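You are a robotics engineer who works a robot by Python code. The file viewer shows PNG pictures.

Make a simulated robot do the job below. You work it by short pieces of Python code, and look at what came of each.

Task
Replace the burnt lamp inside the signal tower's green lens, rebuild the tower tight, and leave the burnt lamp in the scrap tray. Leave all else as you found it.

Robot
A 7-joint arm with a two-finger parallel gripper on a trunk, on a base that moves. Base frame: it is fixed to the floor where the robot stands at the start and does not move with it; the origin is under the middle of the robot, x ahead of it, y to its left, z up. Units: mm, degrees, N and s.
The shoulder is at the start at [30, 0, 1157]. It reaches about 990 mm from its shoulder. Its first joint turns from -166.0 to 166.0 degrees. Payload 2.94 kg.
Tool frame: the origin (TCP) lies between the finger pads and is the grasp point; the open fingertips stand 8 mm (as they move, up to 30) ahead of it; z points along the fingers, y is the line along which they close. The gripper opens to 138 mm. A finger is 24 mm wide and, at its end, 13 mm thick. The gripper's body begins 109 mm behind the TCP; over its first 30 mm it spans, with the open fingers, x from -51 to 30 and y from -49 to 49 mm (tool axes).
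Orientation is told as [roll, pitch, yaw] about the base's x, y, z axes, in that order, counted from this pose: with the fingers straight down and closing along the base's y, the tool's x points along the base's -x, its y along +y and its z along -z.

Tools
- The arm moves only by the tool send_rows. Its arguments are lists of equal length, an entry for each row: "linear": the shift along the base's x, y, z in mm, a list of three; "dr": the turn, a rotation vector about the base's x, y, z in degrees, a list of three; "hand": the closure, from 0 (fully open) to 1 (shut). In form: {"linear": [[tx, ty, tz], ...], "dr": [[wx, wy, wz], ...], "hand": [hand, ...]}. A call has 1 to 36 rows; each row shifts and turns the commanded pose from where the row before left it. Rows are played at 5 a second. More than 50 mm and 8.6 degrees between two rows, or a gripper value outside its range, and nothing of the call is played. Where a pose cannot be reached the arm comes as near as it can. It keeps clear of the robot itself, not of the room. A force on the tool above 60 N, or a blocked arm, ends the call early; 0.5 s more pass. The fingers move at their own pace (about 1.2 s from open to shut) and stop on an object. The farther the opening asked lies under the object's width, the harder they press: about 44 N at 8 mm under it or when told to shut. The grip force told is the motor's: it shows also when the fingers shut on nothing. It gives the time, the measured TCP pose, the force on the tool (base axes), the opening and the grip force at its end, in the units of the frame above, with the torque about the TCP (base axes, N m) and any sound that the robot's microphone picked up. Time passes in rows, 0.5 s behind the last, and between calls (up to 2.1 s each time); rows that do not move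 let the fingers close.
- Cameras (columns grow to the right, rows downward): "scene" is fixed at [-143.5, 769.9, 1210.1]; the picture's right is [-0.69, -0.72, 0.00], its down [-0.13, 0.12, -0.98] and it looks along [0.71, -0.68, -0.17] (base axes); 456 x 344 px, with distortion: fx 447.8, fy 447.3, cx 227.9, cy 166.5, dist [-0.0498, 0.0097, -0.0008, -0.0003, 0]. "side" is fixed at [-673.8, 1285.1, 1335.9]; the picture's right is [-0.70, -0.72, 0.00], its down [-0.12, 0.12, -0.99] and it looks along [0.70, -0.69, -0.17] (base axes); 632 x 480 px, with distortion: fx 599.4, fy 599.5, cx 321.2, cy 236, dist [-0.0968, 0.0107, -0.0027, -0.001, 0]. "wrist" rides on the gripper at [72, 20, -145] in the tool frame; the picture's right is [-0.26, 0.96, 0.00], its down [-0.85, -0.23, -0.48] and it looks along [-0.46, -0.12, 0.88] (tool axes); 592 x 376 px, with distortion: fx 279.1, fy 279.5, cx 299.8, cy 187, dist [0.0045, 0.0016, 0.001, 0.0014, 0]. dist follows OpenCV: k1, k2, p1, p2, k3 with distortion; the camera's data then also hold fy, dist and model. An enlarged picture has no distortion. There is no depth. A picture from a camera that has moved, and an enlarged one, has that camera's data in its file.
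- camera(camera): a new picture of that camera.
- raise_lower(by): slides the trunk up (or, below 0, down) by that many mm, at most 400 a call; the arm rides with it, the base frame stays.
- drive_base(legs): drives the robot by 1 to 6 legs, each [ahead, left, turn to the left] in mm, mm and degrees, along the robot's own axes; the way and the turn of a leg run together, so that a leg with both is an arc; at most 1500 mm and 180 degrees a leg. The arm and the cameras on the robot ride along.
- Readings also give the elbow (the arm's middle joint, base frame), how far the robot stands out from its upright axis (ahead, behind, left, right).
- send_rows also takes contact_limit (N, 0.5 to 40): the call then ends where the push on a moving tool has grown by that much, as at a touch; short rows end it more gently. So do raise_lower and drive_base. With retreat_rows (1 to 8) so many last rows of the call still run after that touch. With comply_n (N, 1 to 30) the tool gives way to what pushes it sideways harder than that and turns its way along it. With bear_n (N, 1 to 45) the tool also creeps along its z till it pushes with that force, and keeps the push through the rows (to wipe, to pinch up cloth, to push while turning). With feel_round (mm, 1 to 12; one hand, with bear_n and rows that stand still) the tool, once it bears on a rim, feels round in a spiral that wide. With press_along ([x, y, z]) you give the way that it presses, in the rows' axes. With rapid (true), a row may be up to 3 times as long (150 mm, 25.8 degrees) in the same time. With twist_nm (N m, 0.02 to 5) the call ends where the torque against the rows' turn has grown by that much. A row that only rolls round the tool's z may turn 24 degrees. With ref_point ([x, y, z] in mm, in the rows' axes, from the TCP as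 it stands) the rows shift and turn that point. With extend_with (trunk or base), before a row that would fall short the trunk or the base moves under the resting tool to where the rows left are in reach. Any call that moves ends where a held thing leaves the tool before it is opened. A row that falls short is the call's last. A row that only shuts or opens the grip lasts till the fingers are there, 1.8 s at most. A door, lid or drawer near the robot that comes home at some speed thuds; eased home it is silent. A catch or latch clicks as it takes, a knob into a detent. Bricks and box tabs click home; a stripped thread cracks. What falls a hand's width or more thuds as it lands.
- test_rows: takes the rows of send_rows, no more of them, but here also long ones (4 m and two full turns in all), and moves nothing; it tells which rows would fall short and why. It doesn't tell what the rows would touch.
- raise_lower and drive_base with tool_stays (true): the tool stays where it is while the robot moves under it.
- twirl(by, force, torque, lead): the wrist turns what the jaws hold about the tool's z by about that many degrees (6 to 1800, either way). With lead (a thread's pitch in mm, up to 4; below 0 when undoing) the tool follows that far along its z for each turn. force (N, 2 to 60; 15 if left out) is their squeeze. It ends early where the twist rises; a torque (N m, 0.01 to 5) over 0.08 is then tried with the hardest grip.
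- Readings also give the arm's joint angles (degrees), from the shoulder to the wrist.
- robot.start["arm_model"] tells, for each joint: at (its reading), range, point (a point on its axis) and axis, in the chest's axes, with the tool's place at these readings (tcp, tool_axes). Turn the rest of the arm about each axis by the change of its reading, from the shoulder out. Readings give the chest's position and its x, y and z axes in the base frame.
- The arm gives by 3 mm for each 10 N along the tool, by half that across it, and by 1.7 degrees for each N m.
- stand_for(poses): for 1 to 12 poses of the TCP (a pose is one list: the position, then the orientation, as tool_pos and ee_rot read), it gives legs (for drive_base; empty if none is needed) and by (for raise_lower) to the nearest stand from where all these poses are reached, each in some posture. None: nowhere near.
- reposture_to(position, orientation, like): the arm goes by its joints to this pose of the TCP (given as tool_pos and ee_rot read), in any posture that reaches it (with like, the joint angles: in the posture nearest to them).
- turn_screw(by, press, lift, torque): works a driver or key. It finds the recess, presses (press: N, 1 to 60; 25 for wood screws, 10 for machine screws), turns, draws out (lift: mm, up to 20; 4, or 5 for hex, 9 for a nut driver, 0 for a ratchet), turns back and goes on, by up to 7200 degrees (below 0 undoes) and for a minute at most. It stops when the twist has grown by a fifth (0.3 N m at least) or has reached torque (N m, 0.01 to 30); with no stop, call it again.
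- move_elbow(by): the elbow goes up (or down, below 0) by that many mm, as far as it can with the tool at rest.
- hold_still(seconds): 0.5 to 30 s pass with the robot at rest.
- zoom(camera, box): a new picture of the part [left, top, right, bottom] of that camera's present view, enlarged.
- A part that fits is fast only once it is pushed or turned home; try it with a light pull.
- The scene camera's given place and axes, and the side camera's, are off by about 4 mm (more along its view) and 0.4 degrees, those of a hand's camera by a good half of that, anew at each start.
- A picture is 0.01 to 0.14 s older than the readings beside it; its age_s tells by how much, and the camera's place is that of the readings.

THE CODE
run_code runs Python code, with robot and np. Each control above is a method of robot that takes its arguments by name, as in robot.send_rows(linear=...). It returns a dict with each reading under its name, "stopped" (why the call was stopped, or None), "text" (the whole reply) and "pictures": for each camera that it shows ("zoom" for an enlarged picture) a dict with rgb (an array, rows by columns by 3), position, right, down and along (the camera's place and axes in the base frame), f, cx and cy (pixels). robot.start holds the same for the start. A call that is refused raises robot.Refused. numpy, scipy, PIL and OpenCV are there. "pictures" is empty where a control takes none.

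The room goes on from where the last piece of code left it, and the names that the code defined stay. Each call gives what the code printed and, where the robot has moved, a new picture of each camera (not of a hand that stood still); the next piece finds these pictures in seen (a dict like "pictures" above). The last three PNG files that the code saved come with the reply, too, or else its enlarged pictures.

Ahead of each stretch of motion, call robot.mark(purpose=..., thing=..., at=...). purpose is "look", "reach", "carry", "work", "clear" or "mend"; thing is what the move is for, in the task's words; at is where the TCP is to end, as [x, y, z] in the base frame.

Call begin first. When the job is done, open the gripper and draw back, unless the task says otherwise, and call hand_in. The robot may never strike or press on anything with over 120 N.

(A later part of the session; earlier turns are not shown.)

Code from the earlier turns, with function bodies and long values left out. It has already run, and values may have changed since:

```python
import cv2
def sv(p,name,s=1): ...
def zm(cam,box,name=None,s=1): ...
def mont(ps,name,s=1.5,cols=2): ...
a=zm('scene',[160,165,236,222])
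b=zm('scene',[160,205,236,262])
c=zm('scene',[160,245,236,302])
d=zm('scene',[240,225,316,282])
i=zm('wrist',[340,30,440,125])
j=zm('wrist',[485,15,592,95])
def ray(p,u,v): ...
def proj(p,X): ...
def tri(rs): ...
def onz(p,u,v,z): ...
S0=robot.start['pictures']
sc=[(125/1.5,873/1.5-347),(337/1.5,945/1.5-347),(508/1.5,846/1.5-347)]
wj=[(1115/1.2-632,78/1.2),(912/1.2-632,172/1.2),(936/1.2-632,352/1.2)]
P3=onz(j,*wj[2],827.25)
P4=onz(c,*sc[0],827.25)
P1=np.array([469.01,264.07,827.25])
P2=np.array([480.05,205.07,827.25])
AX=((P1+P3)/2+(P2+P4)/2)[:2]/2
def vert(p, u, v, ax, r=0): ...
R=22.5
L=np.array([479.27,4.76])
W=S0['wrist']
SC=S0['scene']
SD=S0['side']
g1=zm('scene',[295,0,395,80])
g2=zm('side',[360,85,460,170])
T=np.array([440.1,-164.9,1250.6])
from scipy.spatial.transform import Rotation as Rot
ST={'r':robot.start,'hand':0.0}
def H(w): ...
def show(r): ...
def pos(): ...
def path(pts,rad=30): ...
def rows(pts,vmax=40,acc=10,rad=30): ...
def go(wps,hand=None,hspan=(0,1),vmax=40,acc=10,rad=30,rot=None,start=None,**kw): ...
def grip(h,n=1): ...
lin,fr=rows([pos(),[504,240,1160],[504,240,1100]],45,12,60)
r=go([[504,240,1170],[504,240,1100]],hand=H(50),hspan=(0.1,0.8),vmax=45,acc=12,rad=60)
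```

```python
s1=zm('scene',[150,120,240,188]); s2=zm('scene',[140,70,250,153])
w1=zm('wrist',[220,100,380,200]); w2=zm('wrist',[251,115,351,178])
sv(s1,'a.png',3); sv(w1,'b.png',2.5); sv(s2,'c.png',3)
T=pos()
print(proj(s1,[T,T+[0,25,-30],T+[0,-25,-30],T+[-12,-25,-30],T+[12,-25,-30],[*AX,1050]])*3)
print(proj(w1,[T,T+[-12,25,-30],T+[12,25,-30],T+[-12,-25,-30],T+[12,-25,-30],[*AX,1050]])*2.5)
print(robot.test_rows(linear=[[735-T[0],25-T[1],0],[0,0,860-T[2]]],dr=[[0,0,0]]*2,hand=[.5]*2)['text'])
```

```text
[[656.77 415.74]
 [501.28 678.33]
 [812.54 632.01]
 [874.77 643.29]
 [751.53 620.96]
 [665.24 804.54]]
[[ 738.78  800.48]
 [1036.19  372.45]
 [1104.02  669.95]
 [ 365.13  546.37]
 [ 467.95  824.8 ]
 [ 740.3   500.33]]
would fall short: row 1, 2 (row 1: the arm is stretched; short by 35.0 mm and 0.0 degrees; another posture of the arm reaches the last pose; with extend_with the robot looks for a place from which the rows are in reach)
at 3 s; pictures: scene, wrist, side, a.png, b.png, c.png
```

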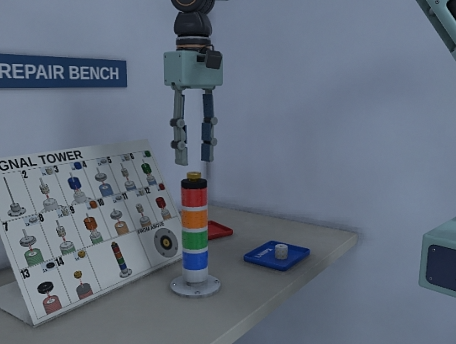

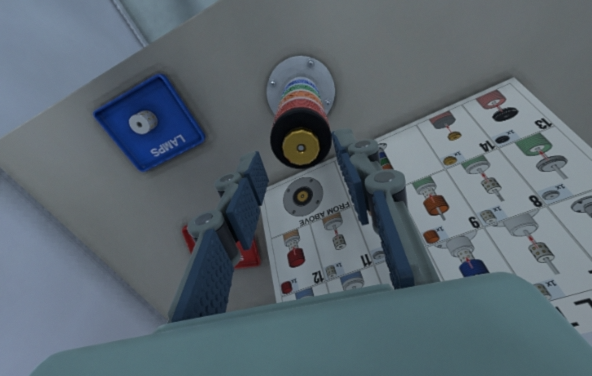

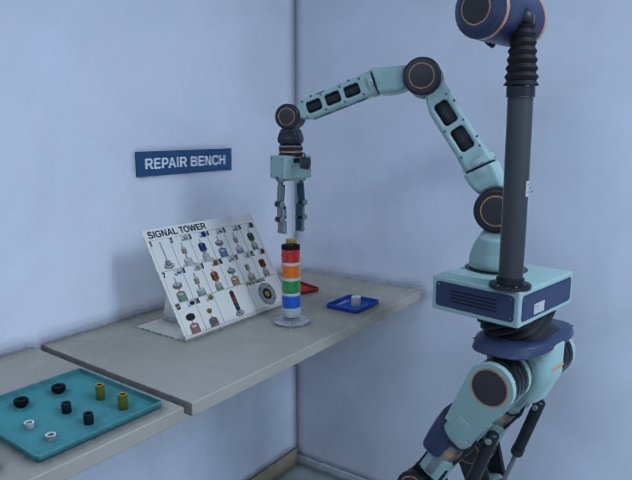

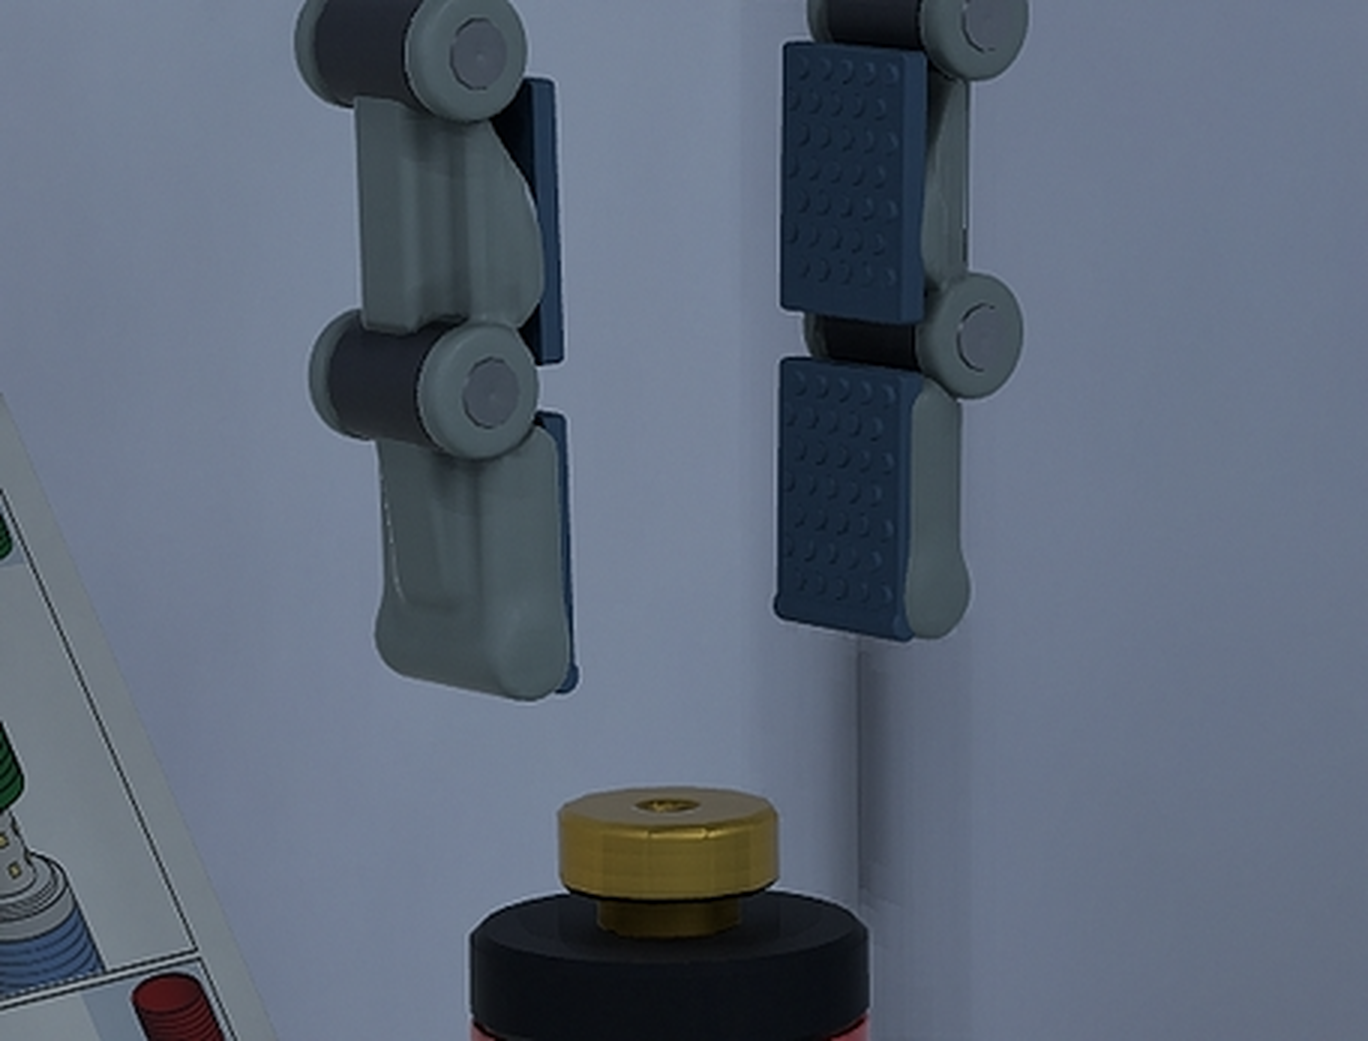

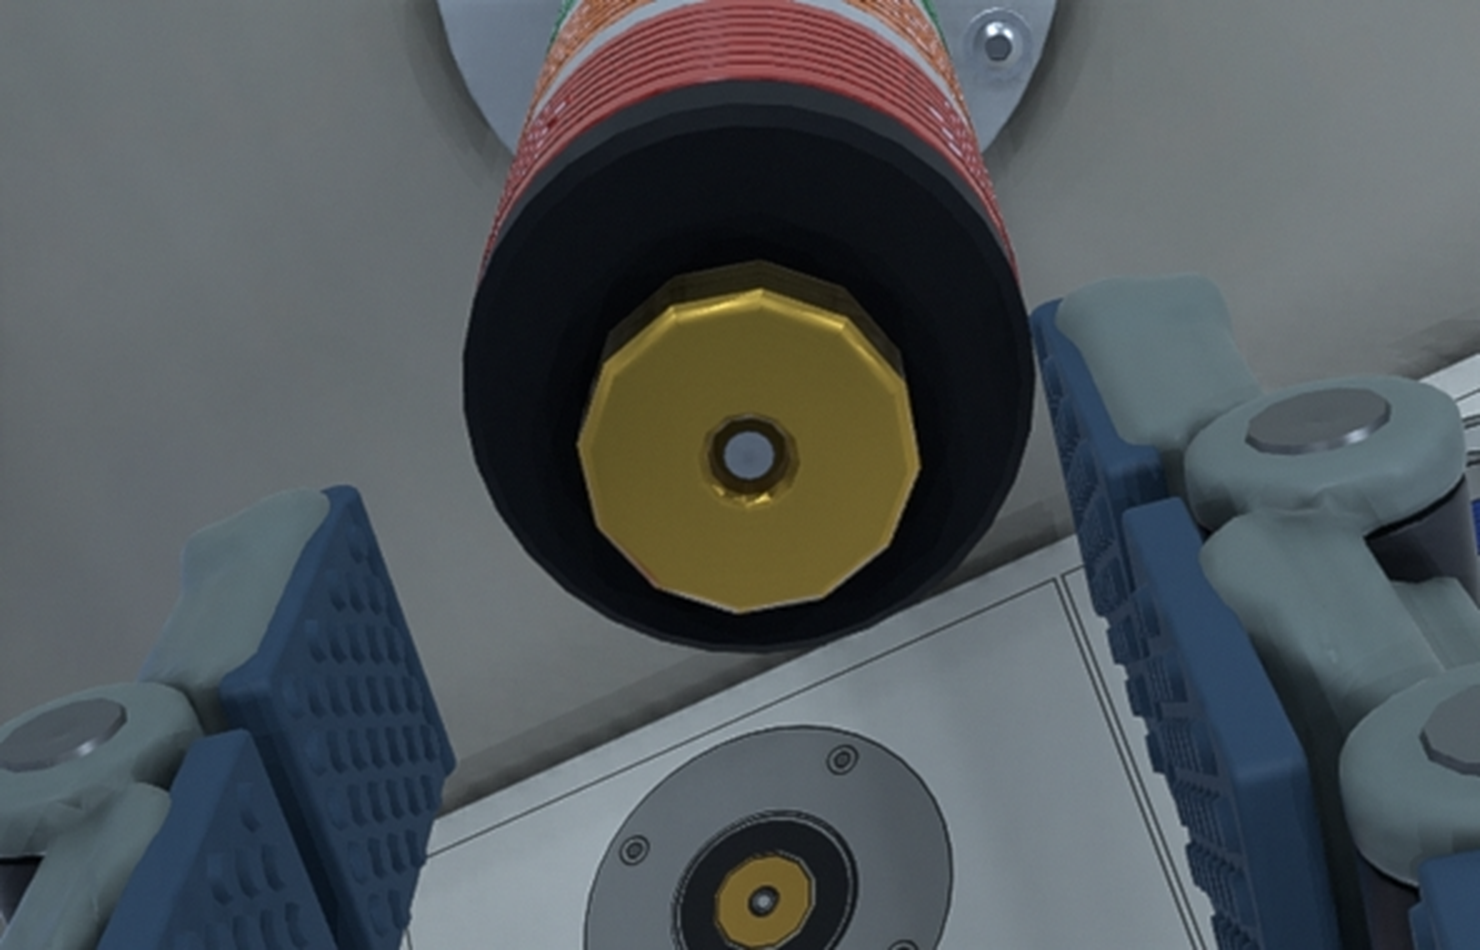

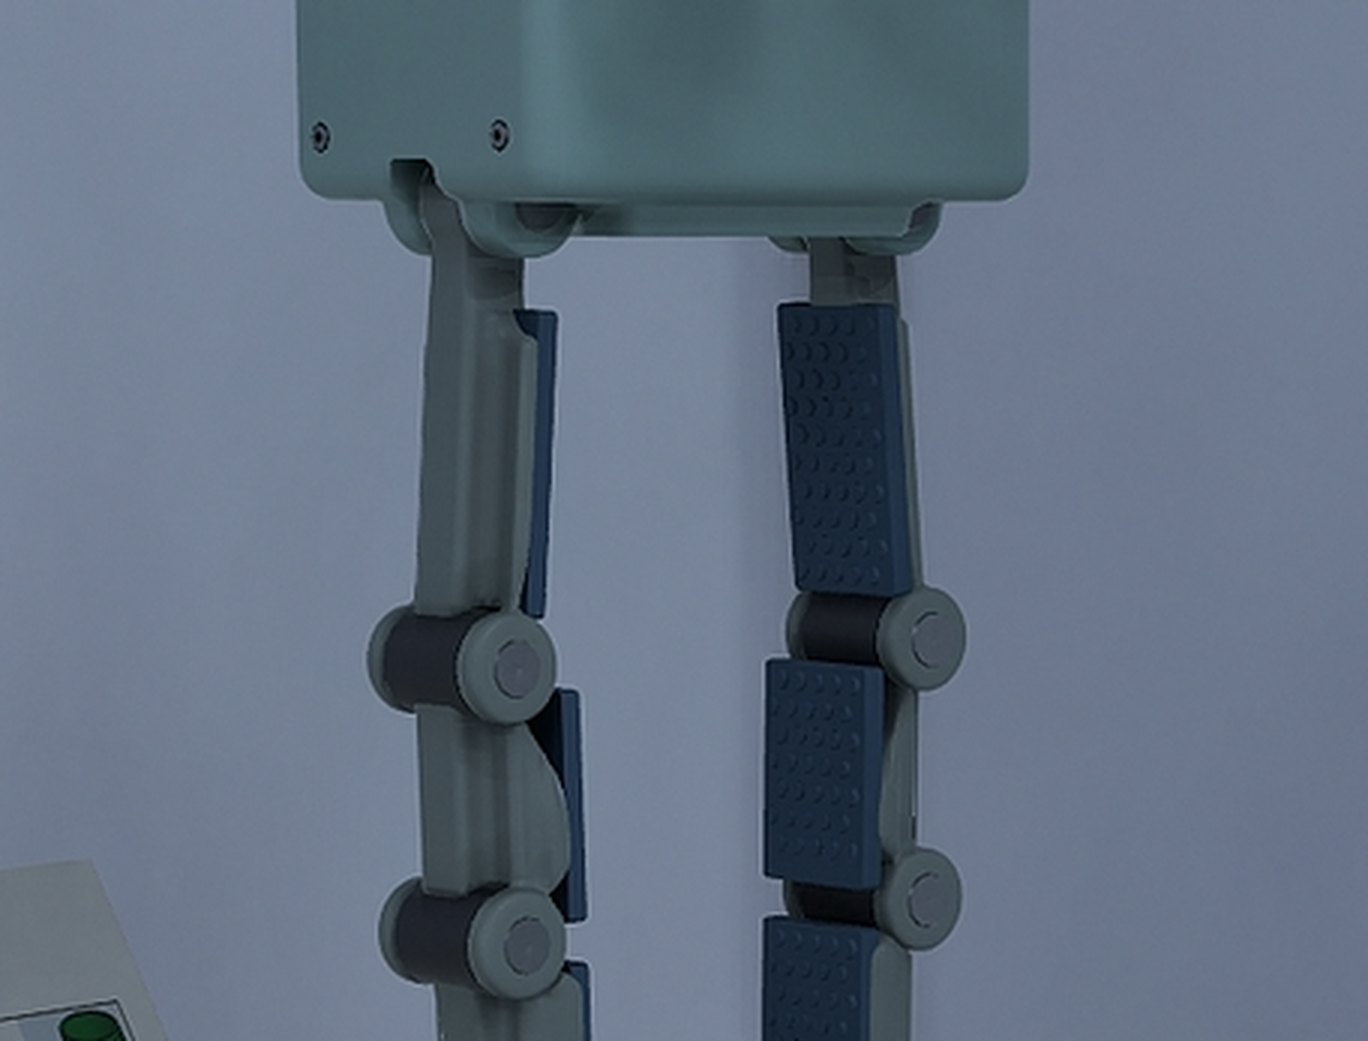

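```python
w3=zm('wrist',[251,45,351,108]); w4=zm('wrist',[95,90,195,153]); w5=zm('wrist',[215,145,315,208]); w6=zm('wrist',[300,120,400,183])
mont([w3,w4,w5,w6],'a.png',1.5)
s3=zm('scene',[156,128,232,185]); sv(s3,'b.png',3)
print(w3['rgb'].shape)
W1=seen['wrist']; T1=pos(); R1=ST['r']['ee_rot']
for p in (w1,W1,S0['wrist']): print(p['position'].tolist(),p['right'].tolist(),p['down'].tolist(),p['along'].tolist(),p['f'],p['cx'],p['cy'])
```

```text
(380, 592, 3)
[430.4, 260.4, 1243.7] [0.2643, 0.9645, -0.0007] [0.8478, -0.2319, 0.477] [0.4598, -0.1267, -0.8789] 1032.8 295.6 326.5
[430.4, 260.4, 1243.7] [0.2643, 0.9645, -0.0007] [0.8478, -0.2319, 0.477] [0.4598, -0.1267, -0.8789] 279.1 299.8 187.0
[368.2, -144.5, 1395.1] [0.2624, 0.9649, 0.0012] [0.8486, -0.2314, 0.4758] [0.4594, -0.1238, -0.8796] 279.1 299.8 187.0
at 3 s; pictures: a.png, b.png
```

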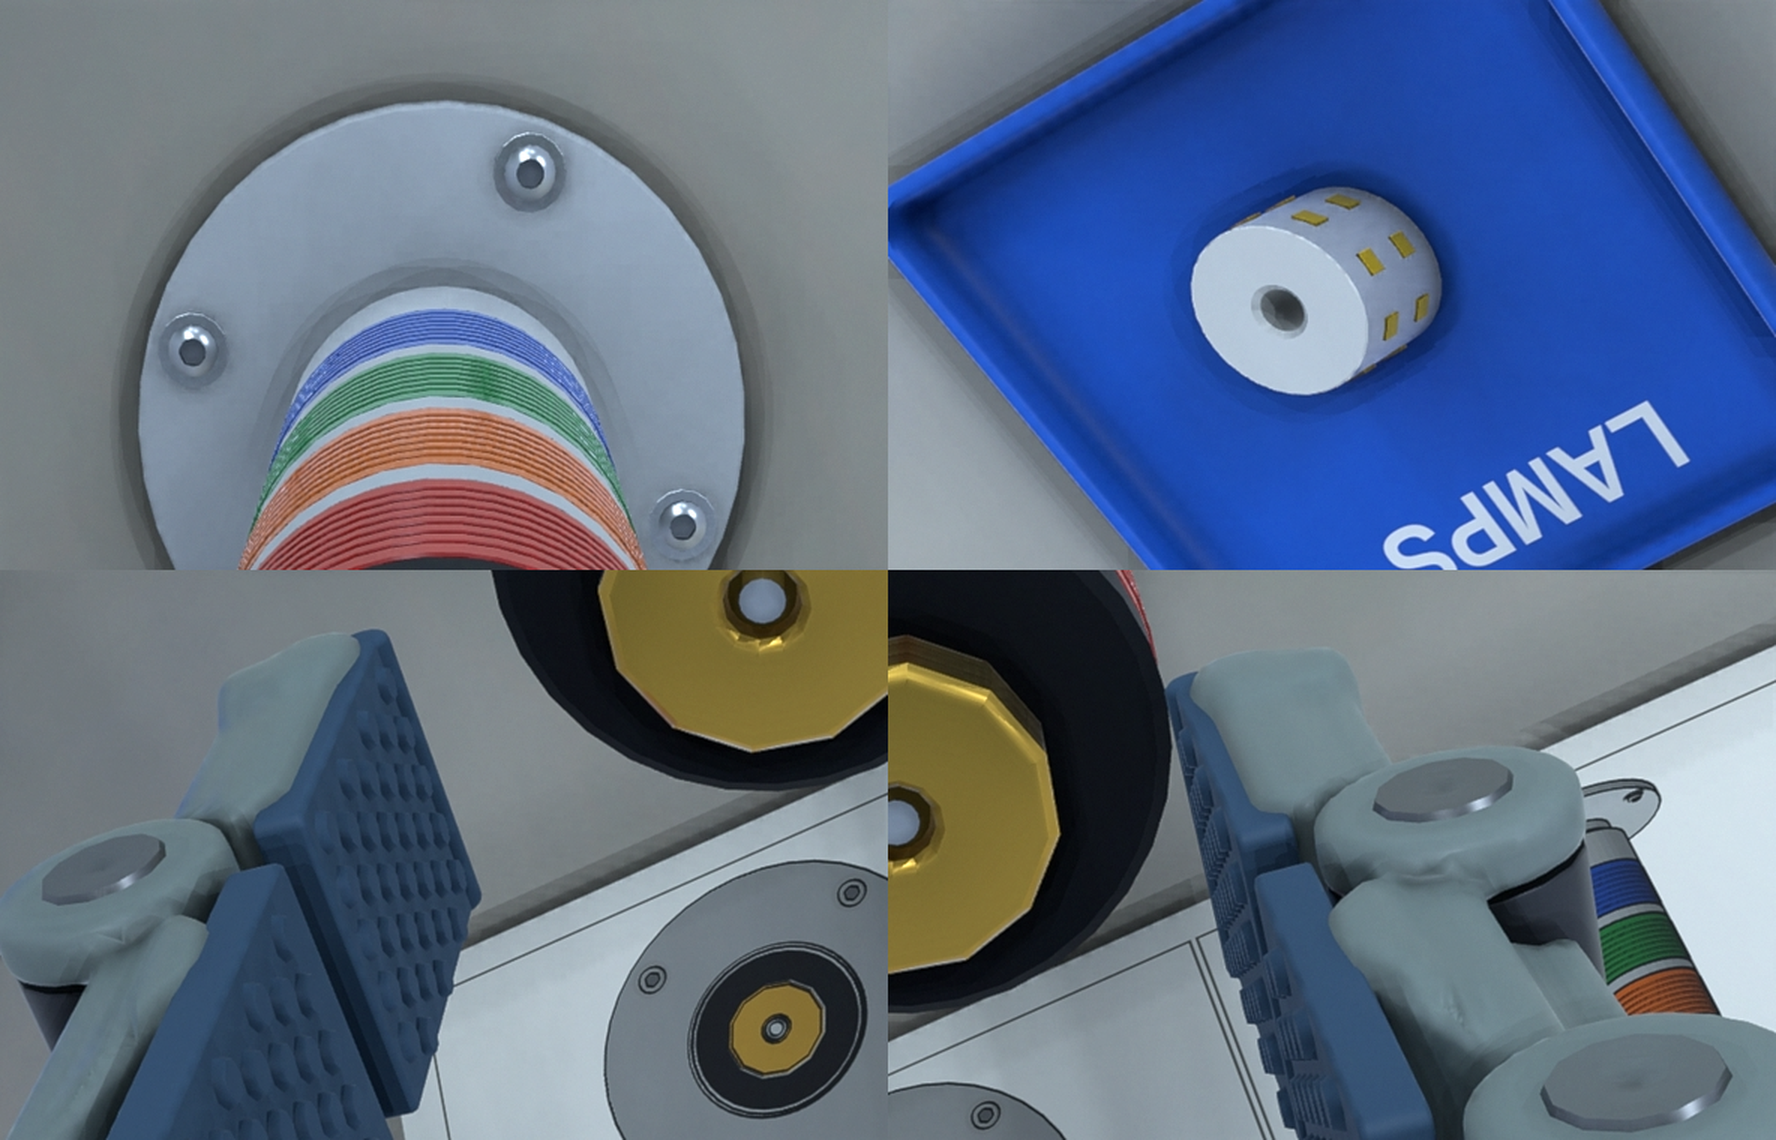

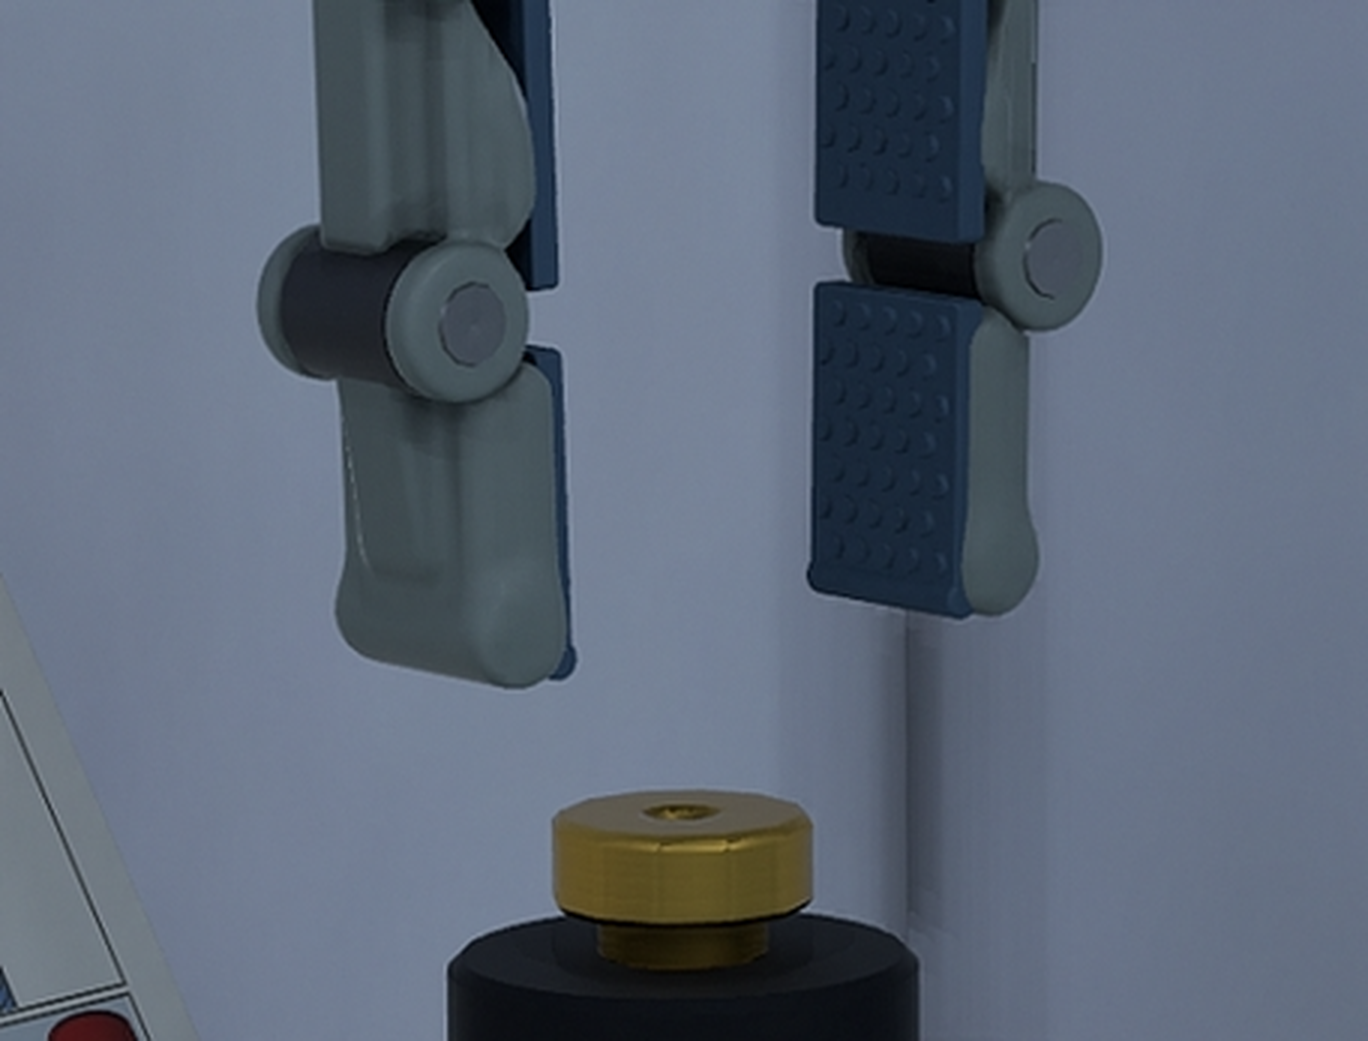

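```python
r=robot.camera(camera='wrist'); print(r.keys()); print(r['text'])
print(ST['r']['text'])
print(ST['r']['pictures'].keys())
r=show(robot.hold_still(seconds=0.5)); print(r['text'])
print(robot.camera(camera='wrist')['pictures']['wrist']['position'])
```

```text
dict_keys(['stopped', 'text', 'taken', 'pictures'])
taken
time_s: 3.4
tool_pos: [505.1, 239.8, 1098.8]
ee_rot: [0.0, -0.1, -0.1]
ft_force: [-0.2, -0.4, -0.7]
torque: [0.03, -0.01, 0.01]
grip_width: 50.1
finger_force: 0.1
joint angles: [-20.2, 26.8, 9.5, 84.1, -4.6, 69.4, 30.4]
elbow: [209.0, 70.2, 1461.8]
joints allow a turn about the tool's z of: [180.0, -240.0]
trunk travel left (down, up): [-377.0, 76.0]
robot x, y, heading: [-3.7, 1.7, -0.0]
stands out: [555.0, 283.0, 289.0, 283.0]
chest position: [-0.2, 0.6, 1156.2]
chest axes: [[1.0, 0.0, 0.0], [0.0, 1.0, 0.0], [0.0, 0.0, 1.0]]
dict_keys([])
t 3.9 pos [504.0, 240.3, 1100.7] rot [0.0, -0.1, -0.1] F [0.2, 0.6, 1.0] T [0.04, -0.01, 0.03] w 50.1 gf 0.0 stopped None
    ['mean force: [0.49, 0.0, 0.3]']
time_s: 3.9
tool_pos: [504.0, 240.3, 1100.7]
ee_rot: [0.0, -0.1, -0.1]
ft_force: [0.2, 0.6, 1.0]
mean force: [0.49, 0.0, 0.3]
torque: [0.04, -0.01, 0.03]
grip_width: 50.1
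finger_force: 0.0
joint angles: [-20.1, 26.8, 9.5, 84.2, -4.6, 69.3, 30.3]
elbow: [209.3, 72.6, 1464.0]
trunk travel left (down, up): [-377.0, 76.0]
robot x, y, heading: [-3.7, 1.7, -0.0]
stands out: [555.0, 283.0, 288.0, 283.0]
chest position: [-0.2, 0.6, 1156.2]
chest axes: [[1.0, 0.0, 0.0], [0.0, 1.0, 0.0], [0.0, 0.0, 1.0]]
[ 430.3  260.3 1244.2]
at 4 s; pictures: scene, wrist, side
```

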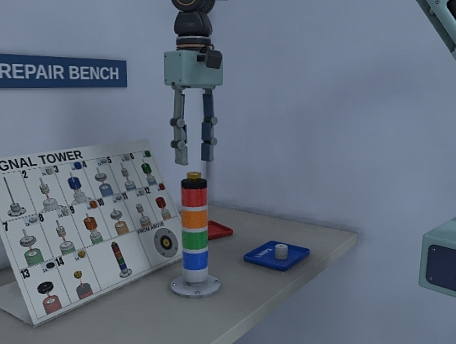

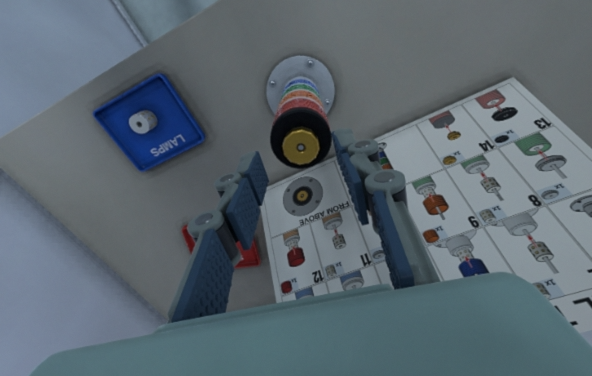

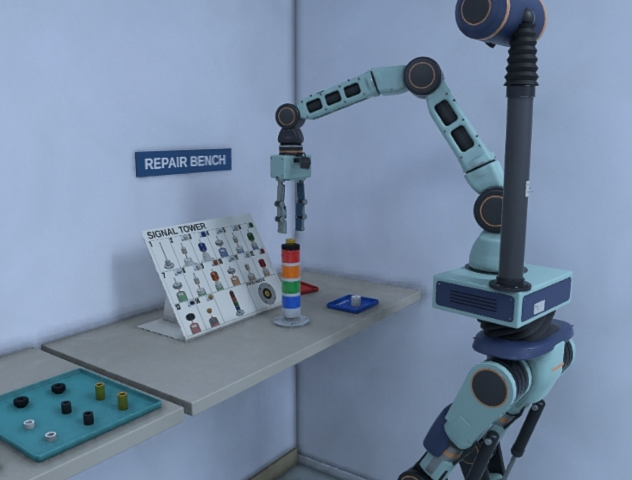

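```python
s3b=zm('scene',[156,128,232,185]); w1b=zm('wrist',[220,100,380,200])
def shift(a,b,box):
    A=cv2.cvtColor(np.asarray(a['rgb']),cv2.COLOR_RGB2GRAY).astype(np.float32); B=cv2.cvtColor(np.asarray(b['rgb']),cv2.COLOR_RGB2GRAY).astype(np.float32)
    x0,y0,x1,y1=box; M=np.eye(2,3,dtype=np.float32)
    cc,M=cv2.findTransformECC(A[y0:y1,x0:x1],B[y0:y1,x0:x1],M,cv2.MOTION_TRANSLATION,(3,100,1e-6),None,3)
    return M[:,2],round(cc,3)
print('scene fingers',shift(s3,s3b,(70,20,390,240)),'nut',shift(s3,s3b,(140,250,320,345)))
print('wrist nut',shift(w1,w1b,(220,90,380,255)),'finger',shift(w1,w1b,(40,190,160,370)))
print(w1b['position'],w1b['along'].tolist(),w1b['right'].tolist())
```

```text
scene fingers (array([-0.02, -1.98], dtype=float32), 1.0) nut (array([-0.,  0.], dtype=float32), 1.0)
wrist nut (array([-0.28, -1.49], dtype=float32), 0.999) finger (array([-0.05,  0.03], dtype=float32), 1.0)
[ 430.3  260.3 1244.2] [0.4607, -0.1258, -0.8786] [0.2641, 0.9645, 0.0005]
at 4 s; pictures: 038_zoom.png, 039_zoom.png
```

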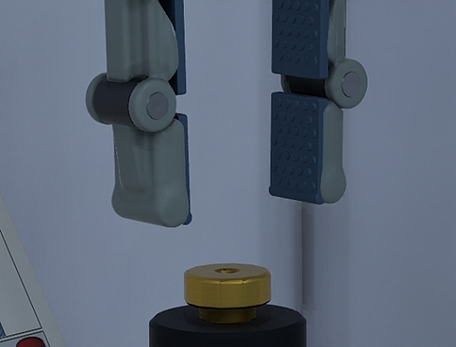

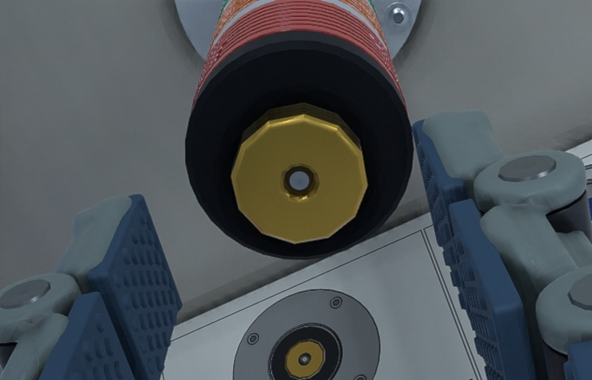

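```python
from scipy.optimize import least_squares
def camM(p):
    M=np.array([p['right'],p['down'],p['along']],float).T
    U,_,Vt=np.linalg.svd(M); return U@Vt
RT0=np.diag([-1.,1,-1])
MC=RT0.T@camM(S0['wrist']); CP=np.array([72,20,-145.])
def toolof(p):
    Rt=camM(p)@MC.T; return np.array(p['position'])-Rt@CP,Rt
def corr(p,x):
    M=camM(p); M2=M@Rot.from_rotvec(x[3:6],degrees=True).as_matrix()
    q=dict(p); q['position']=np.array(p['position'])+M@x[:3]; q['right'],q['down'],q['along']=M2.T; return q
Tt,Rt=toolof(w1)
obs=[]  # (cam, pic, uv, name, sigma)
def O(cam,p,u,v,n,s=0.7): obs.append((cam,p,np.array([u,v],float)-0.3,n,s))
O('s',c,125/1.5,873/1.5-347,'P4');O('s',c,337/1.5,945/1.5-347,'P1');O('s',c,508/1.5,846/1.5-347,'P2')
O('s',d,1053/1.5-456,714/1.5-347,'L');O('s',s3,682/3,812/3,'N')
O('w',j,*wj[0],'P1');O('w',j,*wj[1],'P2');O('w',j,*wj[2],'P3');O('w',i,375/1.2,230/1.2,'L')
O('w',w3,530/1.5,174/1.5,'P1');O('w',w3,192/1.5,352/1.5,'P2');O('w',w3,682/1.5,527/1.5,'P4');O('w',w4,1279/1.5-592,308/1.5,'L')
O('w',w1,749/2.5,460/2.5,'N')
O('w',w5,103/1.5,868/1.5-380,'D-',1.2);O('w',w6,1442/1.5-592,787/1.5-380,'D+',1.2);O('s',s3,474/3,323/3,'D+');O('s',s3,1055/3,258/3,'D-')
O('w',w5,386/1.5,634/1.5-380,'Cn-',3);O('w',w5,481/1.5,893/1.5-380,'Cf-',3);O('w',w6,1168/1.5-592,688/1.5-380,'Cn+',3)
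O('s',s3,575/3,665/3,'Cn+',1.5);O('s',s3,809/3,582/3,'Cf-',1.5);O('s',s3,950/3,606/3,'Cn-',1.5)
def pts(x):
    cx,cy,zs,rb,an,zn=x[12:18]; D={}
    for k,n in enumerate(['P1','P2','P3','P4']):
        t=np.radians(an+90*k); D[n]=np.array([cx+rb*np.cos(t),cy+rb*np.sin(t),zs])
    D['N']=np.array([cx+x[27],cy+x[28],zn]); D['L']=x[18:21]
    xd,yd,zd,xc,yc,zc=x[21:27]
    for n,v in {'D+':(xd,yd,zd),'D-':(xd,-yd,zd),'Cn+':(xc,yc,zc),'Cn-':(xc,-yc,zc),'Cf-':(-xc,-yc,zc)}.items(): D[n]=Tt+Rt@np.array(v)
    return D
def res(x):
    D=pts(x); r=[]
    for cam,p,uv,n,s in obs:
        q=corr(p,x[:6] if cam=='w' else x[6:12]); r+=list((proj(q,D[n])[0]-uv)/s)
    r+=list(x[:3]/2)+list(x[3:6]/.25)+list(x[6:9]/[3,3,6])+list(x[9:12]/.4)+list(x[27:29]/.3)
    return np.array(r)
x0=np.r_[np.zeros(12),504,240,827,42,145,1050,479,5,850,14,38,-5,11.5,24,29,0,0]
sol=least_squares(res,x0); XB=sol.x
print(XB[:6],XB[6:12],'\n',XB[12:18],XB[18:21],XB[21:27],XB[27:]); print(np.round(sol.fun,1))
C=np.linalg.inv(sol.jac.T@sol.jac); print(np.sqrt(np.diag(C)))
print('tool',Tt,toolof(w1b)[0])
```

```text
[ 0.17  1.5   0.23  0.04 -0.01 -0.25] [-1.9   0.98  3.98 -0.18  0.07 -0.19] 
 [ 503.56  240.67  824.55   42.33  145.9  1046.3 ] [479.5    4.85 846.34] [13.3  38.7  -4.07 11.53 25.23 32.19] [0.04 0.26]
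[-0.2 -0.4  0.3  0.2 -0.2 -0.2  0.4  0.3  0.1  0.  -0.9  0.5  0.9  0.4
 -0.3  0.   0.1 -1.9  0.1 -0.5  0.  -0.5  0.5  0.   0.1  1.3 -0.4  0.1
 -0.4 -1.1  0.3  1.   0.3  0.4 -0.4 -0.3  0.  -0.1 -0.3  0.1  0.   0.1
 -0.1 -0.1 -0.2 -0.2 -0.2  0.4  0.1  0.7  0.1  0.1 -0.  -1.  -0.6  0.3
  0.7 -0.4  0.2 -0.5  0.1  0.9]
[0.21 0.87 1.64 0.08 0.06 0.03 1.68 2.29 1.82 0.14 0.11 0.07 0.4  0.29
 1.86 0.09 0.11 1.77 0.51 0.5  1.88 0.26 0.15 1.77 0.21 0.19 1.78 0.27
 0.23]
tool [ 502.48  239.94 1098.8 ] [ 502.52  239.99 1099.35]
at 4 s; pictures: none, as the robot has not moved
```

```python
res0=res
sol=least_squares(lambda x:np.r_[res0(x),(x[26]-29.5)/.3],XB); XB=sol.x
print(XB[:6],XB[6:12],'\n',XB[12:18],XB[18:21],XB[21:27],XB[27:])
AX=XB[12:14]+XB[27:29]*.5; ZN=XB[17]; LAMP=XB[18:21].copy()
def cw(p): return corr(p,XB[:6])
def cs(p): return corr(p,XB[6:12])
def tcp():
    p=robot.camera(camera='wrist')['pictures']['wrist']; T,Rr=toolof(p)
    return T,Rot.from_matrix(Rr@RT0.T).as_euler('xyz',degrees=True)
T,e=tcp(); print(T,e)
ZG=ZN-11.5+29.5
robot.mark(purpose='reach',thing='brass nut on top of the signal tower',at=[AX[0],AX[1],ZG])
r=go([[AX[0],AX[1],ZG]],start=T,hand=H(38),vmax=12,acc=5)
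print(tcp(),AX,ZG)
s4=zm('scene',[156,140,232,197]); w7=zm('wrist',[230,115,370,205]); mont([s4,w7],'a.png',1.6)
print(proj(cw(w7),[[*AX,ZN]])*1.6+[592*1.6,0])
```

```text
[ 0.16  2.69 -2.    0.02 -0.   -0.25] [-1.76 -0.72  3.29 -0.13  0.06 -0.17] 
 [ 503.64  240.68  827.09   42.33  145.91 1048.84] [479.6    4.88 848.95] [13.28 38.7  -6.62 11.53 25.22 29.57] [-0.    0.25]
[ 502.52  239.99 1099.35] [-0.07 -0.1  -0.1 ]
t 5.5 pos [504.8, 238.7, 1067.2] rot [0.0, -0.1, -0.1] F [-0.7, 0.3, -0.1] T [-0.03, -0.02, 0.01] w 37.7 gf 0.1 stopped None
    ["joints allow a turn about the tool's z of: [190.0, -240.0]"]
(array([ 503.33,  239.2 , 1066.08]), array([-0.02, -0.14, -0.05])) [503.64 240.81] 1066.8404548529913
[[1429.63  337.27]]
at 6 s; pictures: scene, wrist, side, a.png
```

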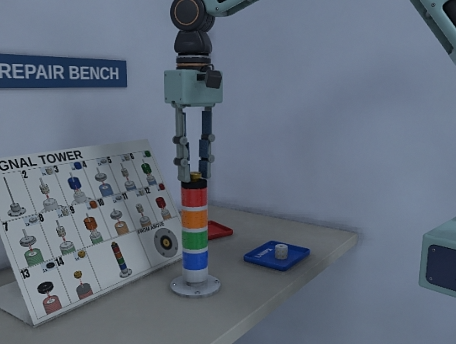

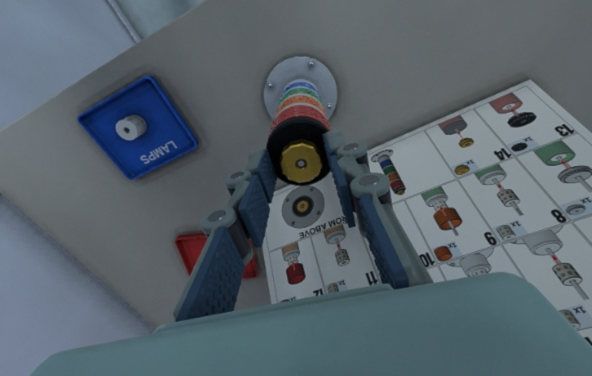

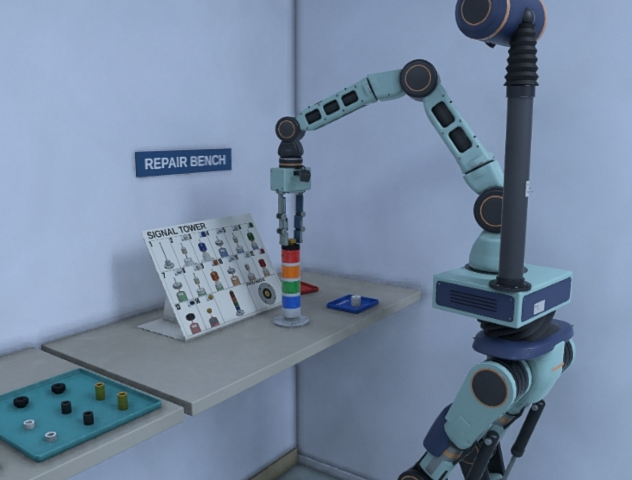

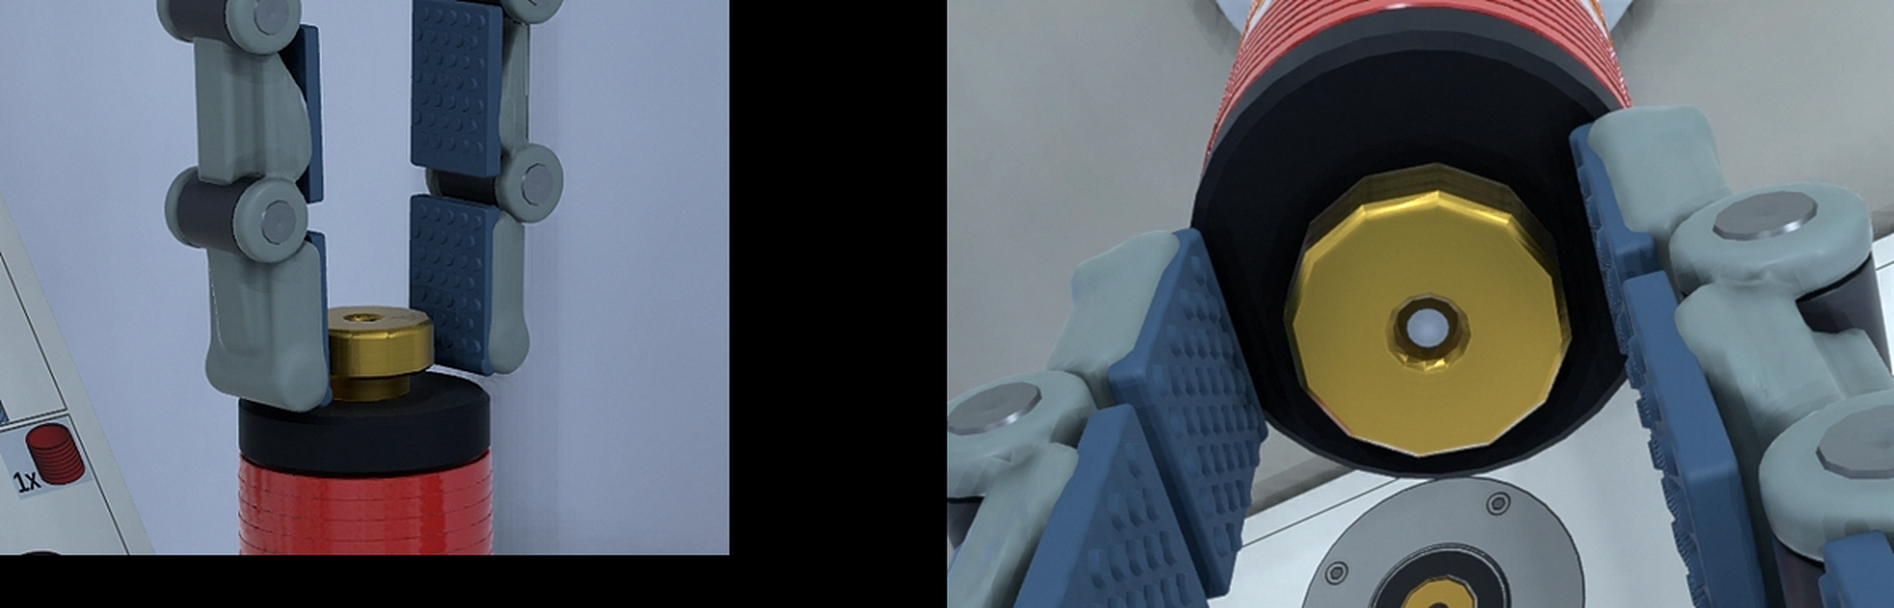

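```python
robot.mark(purpose='work',thing='brass nut: unscrew',at=[AX[0],AX[1],ZG])
r=show(robot.send_rows(linear=[[0.1,0.8,0.2],[0,0.7,0.2]],dr=[[0,0,0]]*2,hand=[H(34),H(31)])); ST['hand']=H(31)
T,e=tcp(); print(T,e)
if np.linalg.norm(T[:2]-AX)<1.0:
    r=show(robot.twirl(by=-360,force=20,torque=1.5,lead=-1.0)); print(r['text'])
    print(tcp())
s5=zm('scene',[156,140,232,197]); w8=zm('wrist',[230,115,370,205]); mont([s5,w8],'a.png',1.6)
```

```text
t 6.2 pos [506.0, 242.5, 1068.2] rot [0.0, -0.1, -0.1] F [-0.6, 0.0, 0.0] T [0.02, 0.04, 0.01] w 31.2 gf 0.1 stopped None
    ["joints allow a turn about the tool's z of: [180.0, -240.0]"]
[ 504.22  242.12 1068.48] [-0.07 -0.13 -0.01]
at 6 s; pictures: scene, wrist, side, a.png
```

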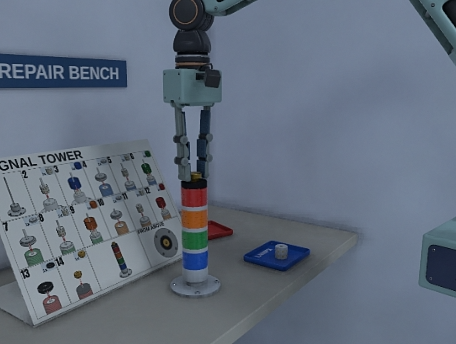

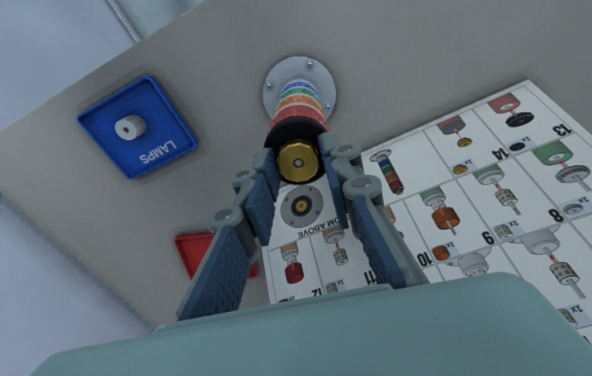

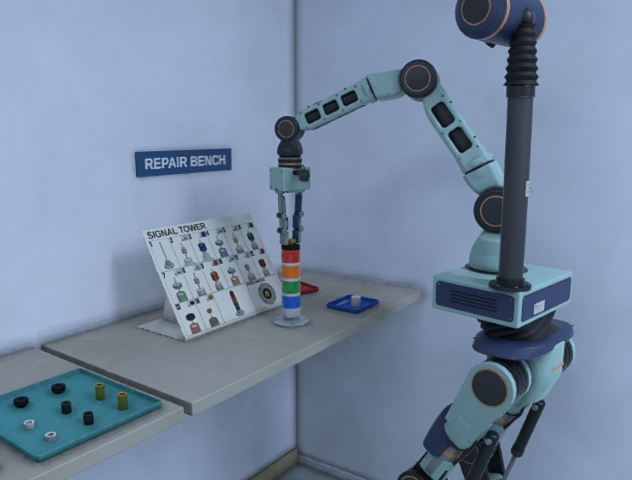

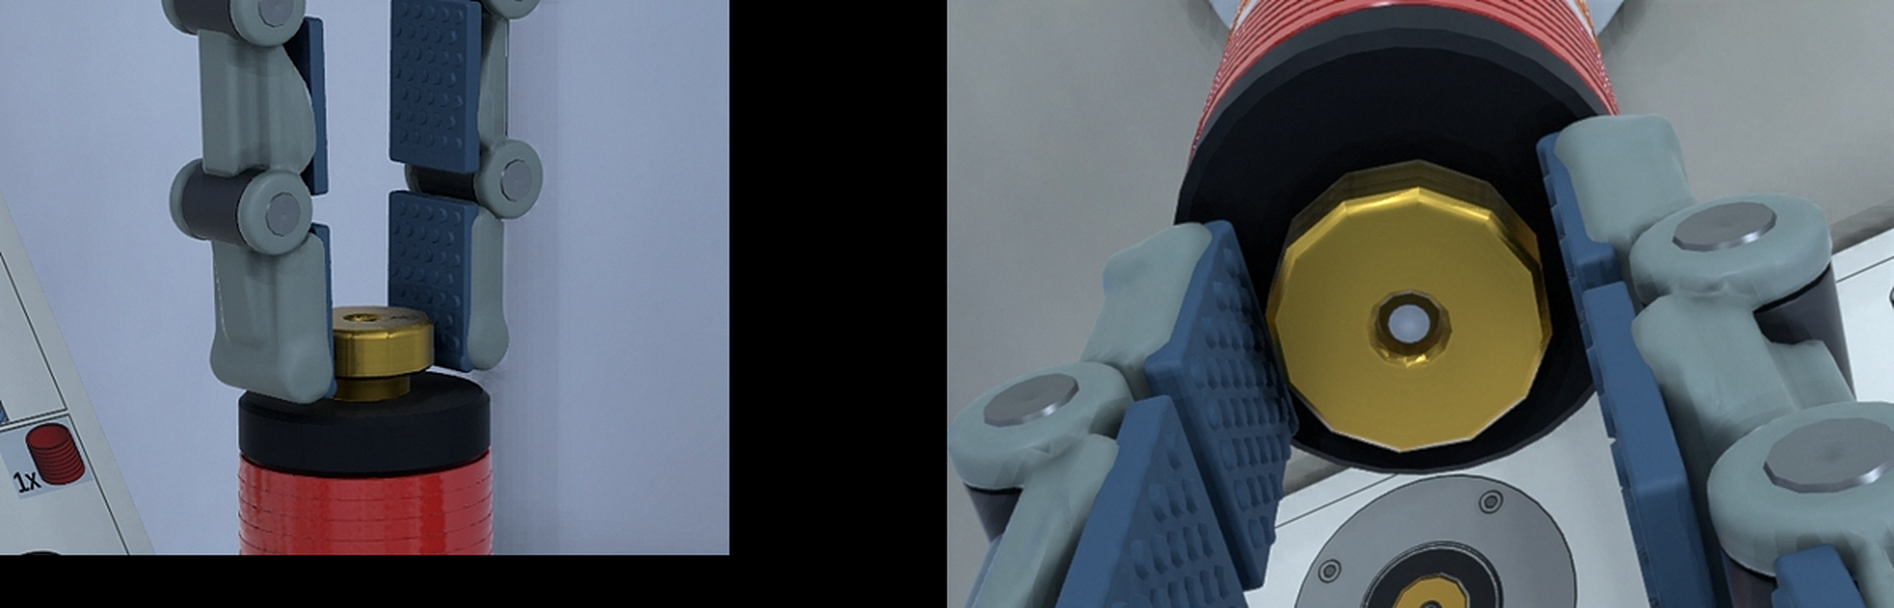

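```python
r=show(robot.send_rows(linear=[[-0.2,-0.8,-0.4],[-0.1,-0.6,-0.4],[0,0,0],[0,0,0],[0,0,0]],dr=[[0,0,0]]*5,hand=[H(28),H(24),H(24),H(24),H(24)])); ST['hand']=H(24)
T,e=tcp(); print(T,e)
s5=zm('scene',[156,140,232,197]); w8=zm('wrist',[230,115,370,205]); mont([s5,w8],'a.png',1.6)
```

```text
t 7.6 pos [505.9, 242.2, 1068.1] rot [0.1, -0.3, -0.1] F [-0.4, 3.4, 2.4] T [-0.01, -0.01, 0.0] w 27.5 gf 14.7 stopped None
    ['mean force: [0.26, 2.83, 1.84]', "joints allow a turn about the tool's z of: [190.0, -240.0]"]
[ 504.62  241.41 1068.28] [ 0.07 -0.24  0.03]
at 8 s; pictures: scene, wrist, side, a.png
```

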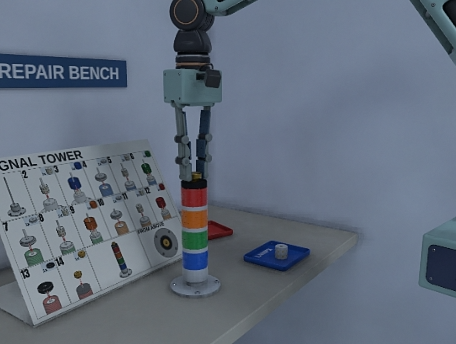

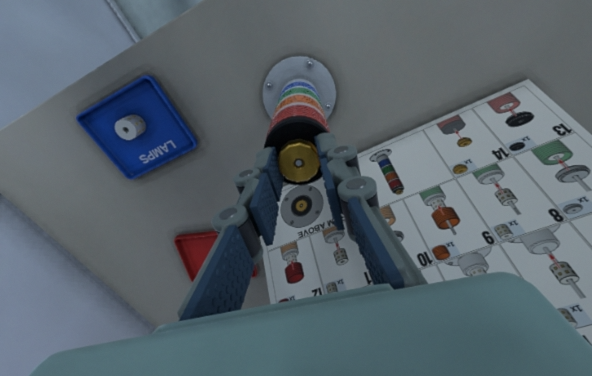

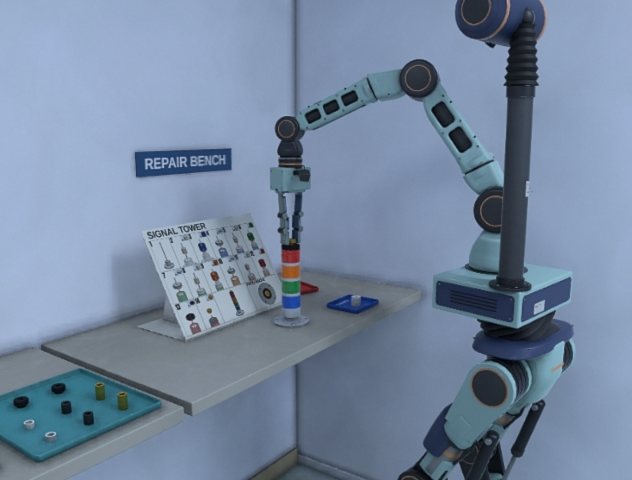

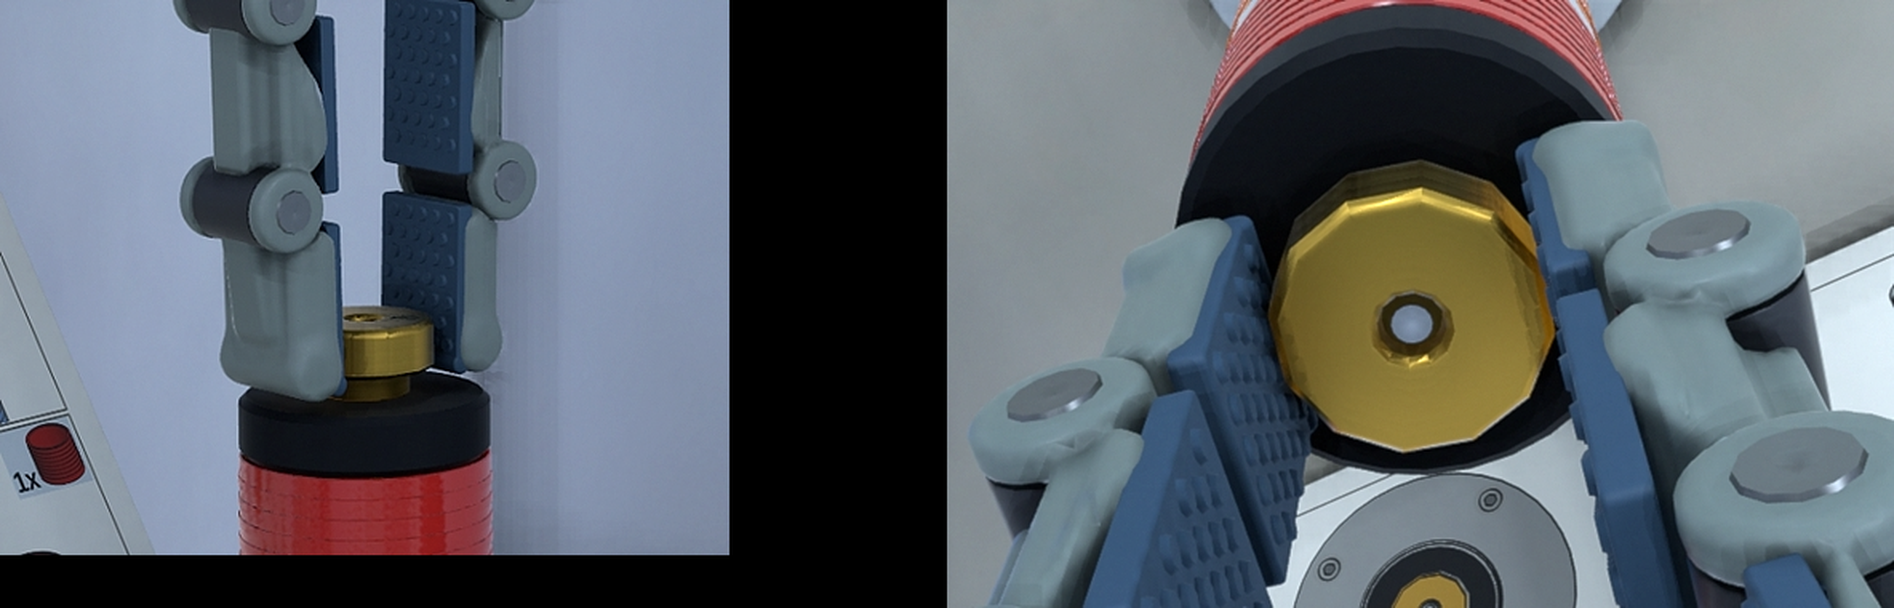

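```python
robot.mark(purpose='work',thing='brass nut: unscrew',at=[AX[0],AX[1],ZG+1])
r=show(robot.twirl(by=-360,force=20,torque=1.5,lead=-1.0)); print(r['joint angles'])
print(tcp())
s6=zm('scene',[156,140,232,197]); w9=zm('wrist',[230,115,370,205]); mont([s6,w9],'a.png',1.6)
```

```text
t 30.0 pos [504.9, 240.6, 1070.1] rot [0.3, 0.1, -179.7] F [0.1, 0.4, 0.1] T [0.01, -0.01, 0.0] w 41.5 gf 0.0 stopped None
    ['mean force: [-0.1, -0.07, 0.19]', 'fingers rolled: -360.0', 'strokes: 3']
[3.0, 35.0, 44.4, 86.4, -25.6, 69.2, -134.8]
(array([ 504.95,  242.07, 1069.59]), array([   0.09,   -0.02, -179.68]))
at 30 s; pictures: scene, wrist, side, a.png
```

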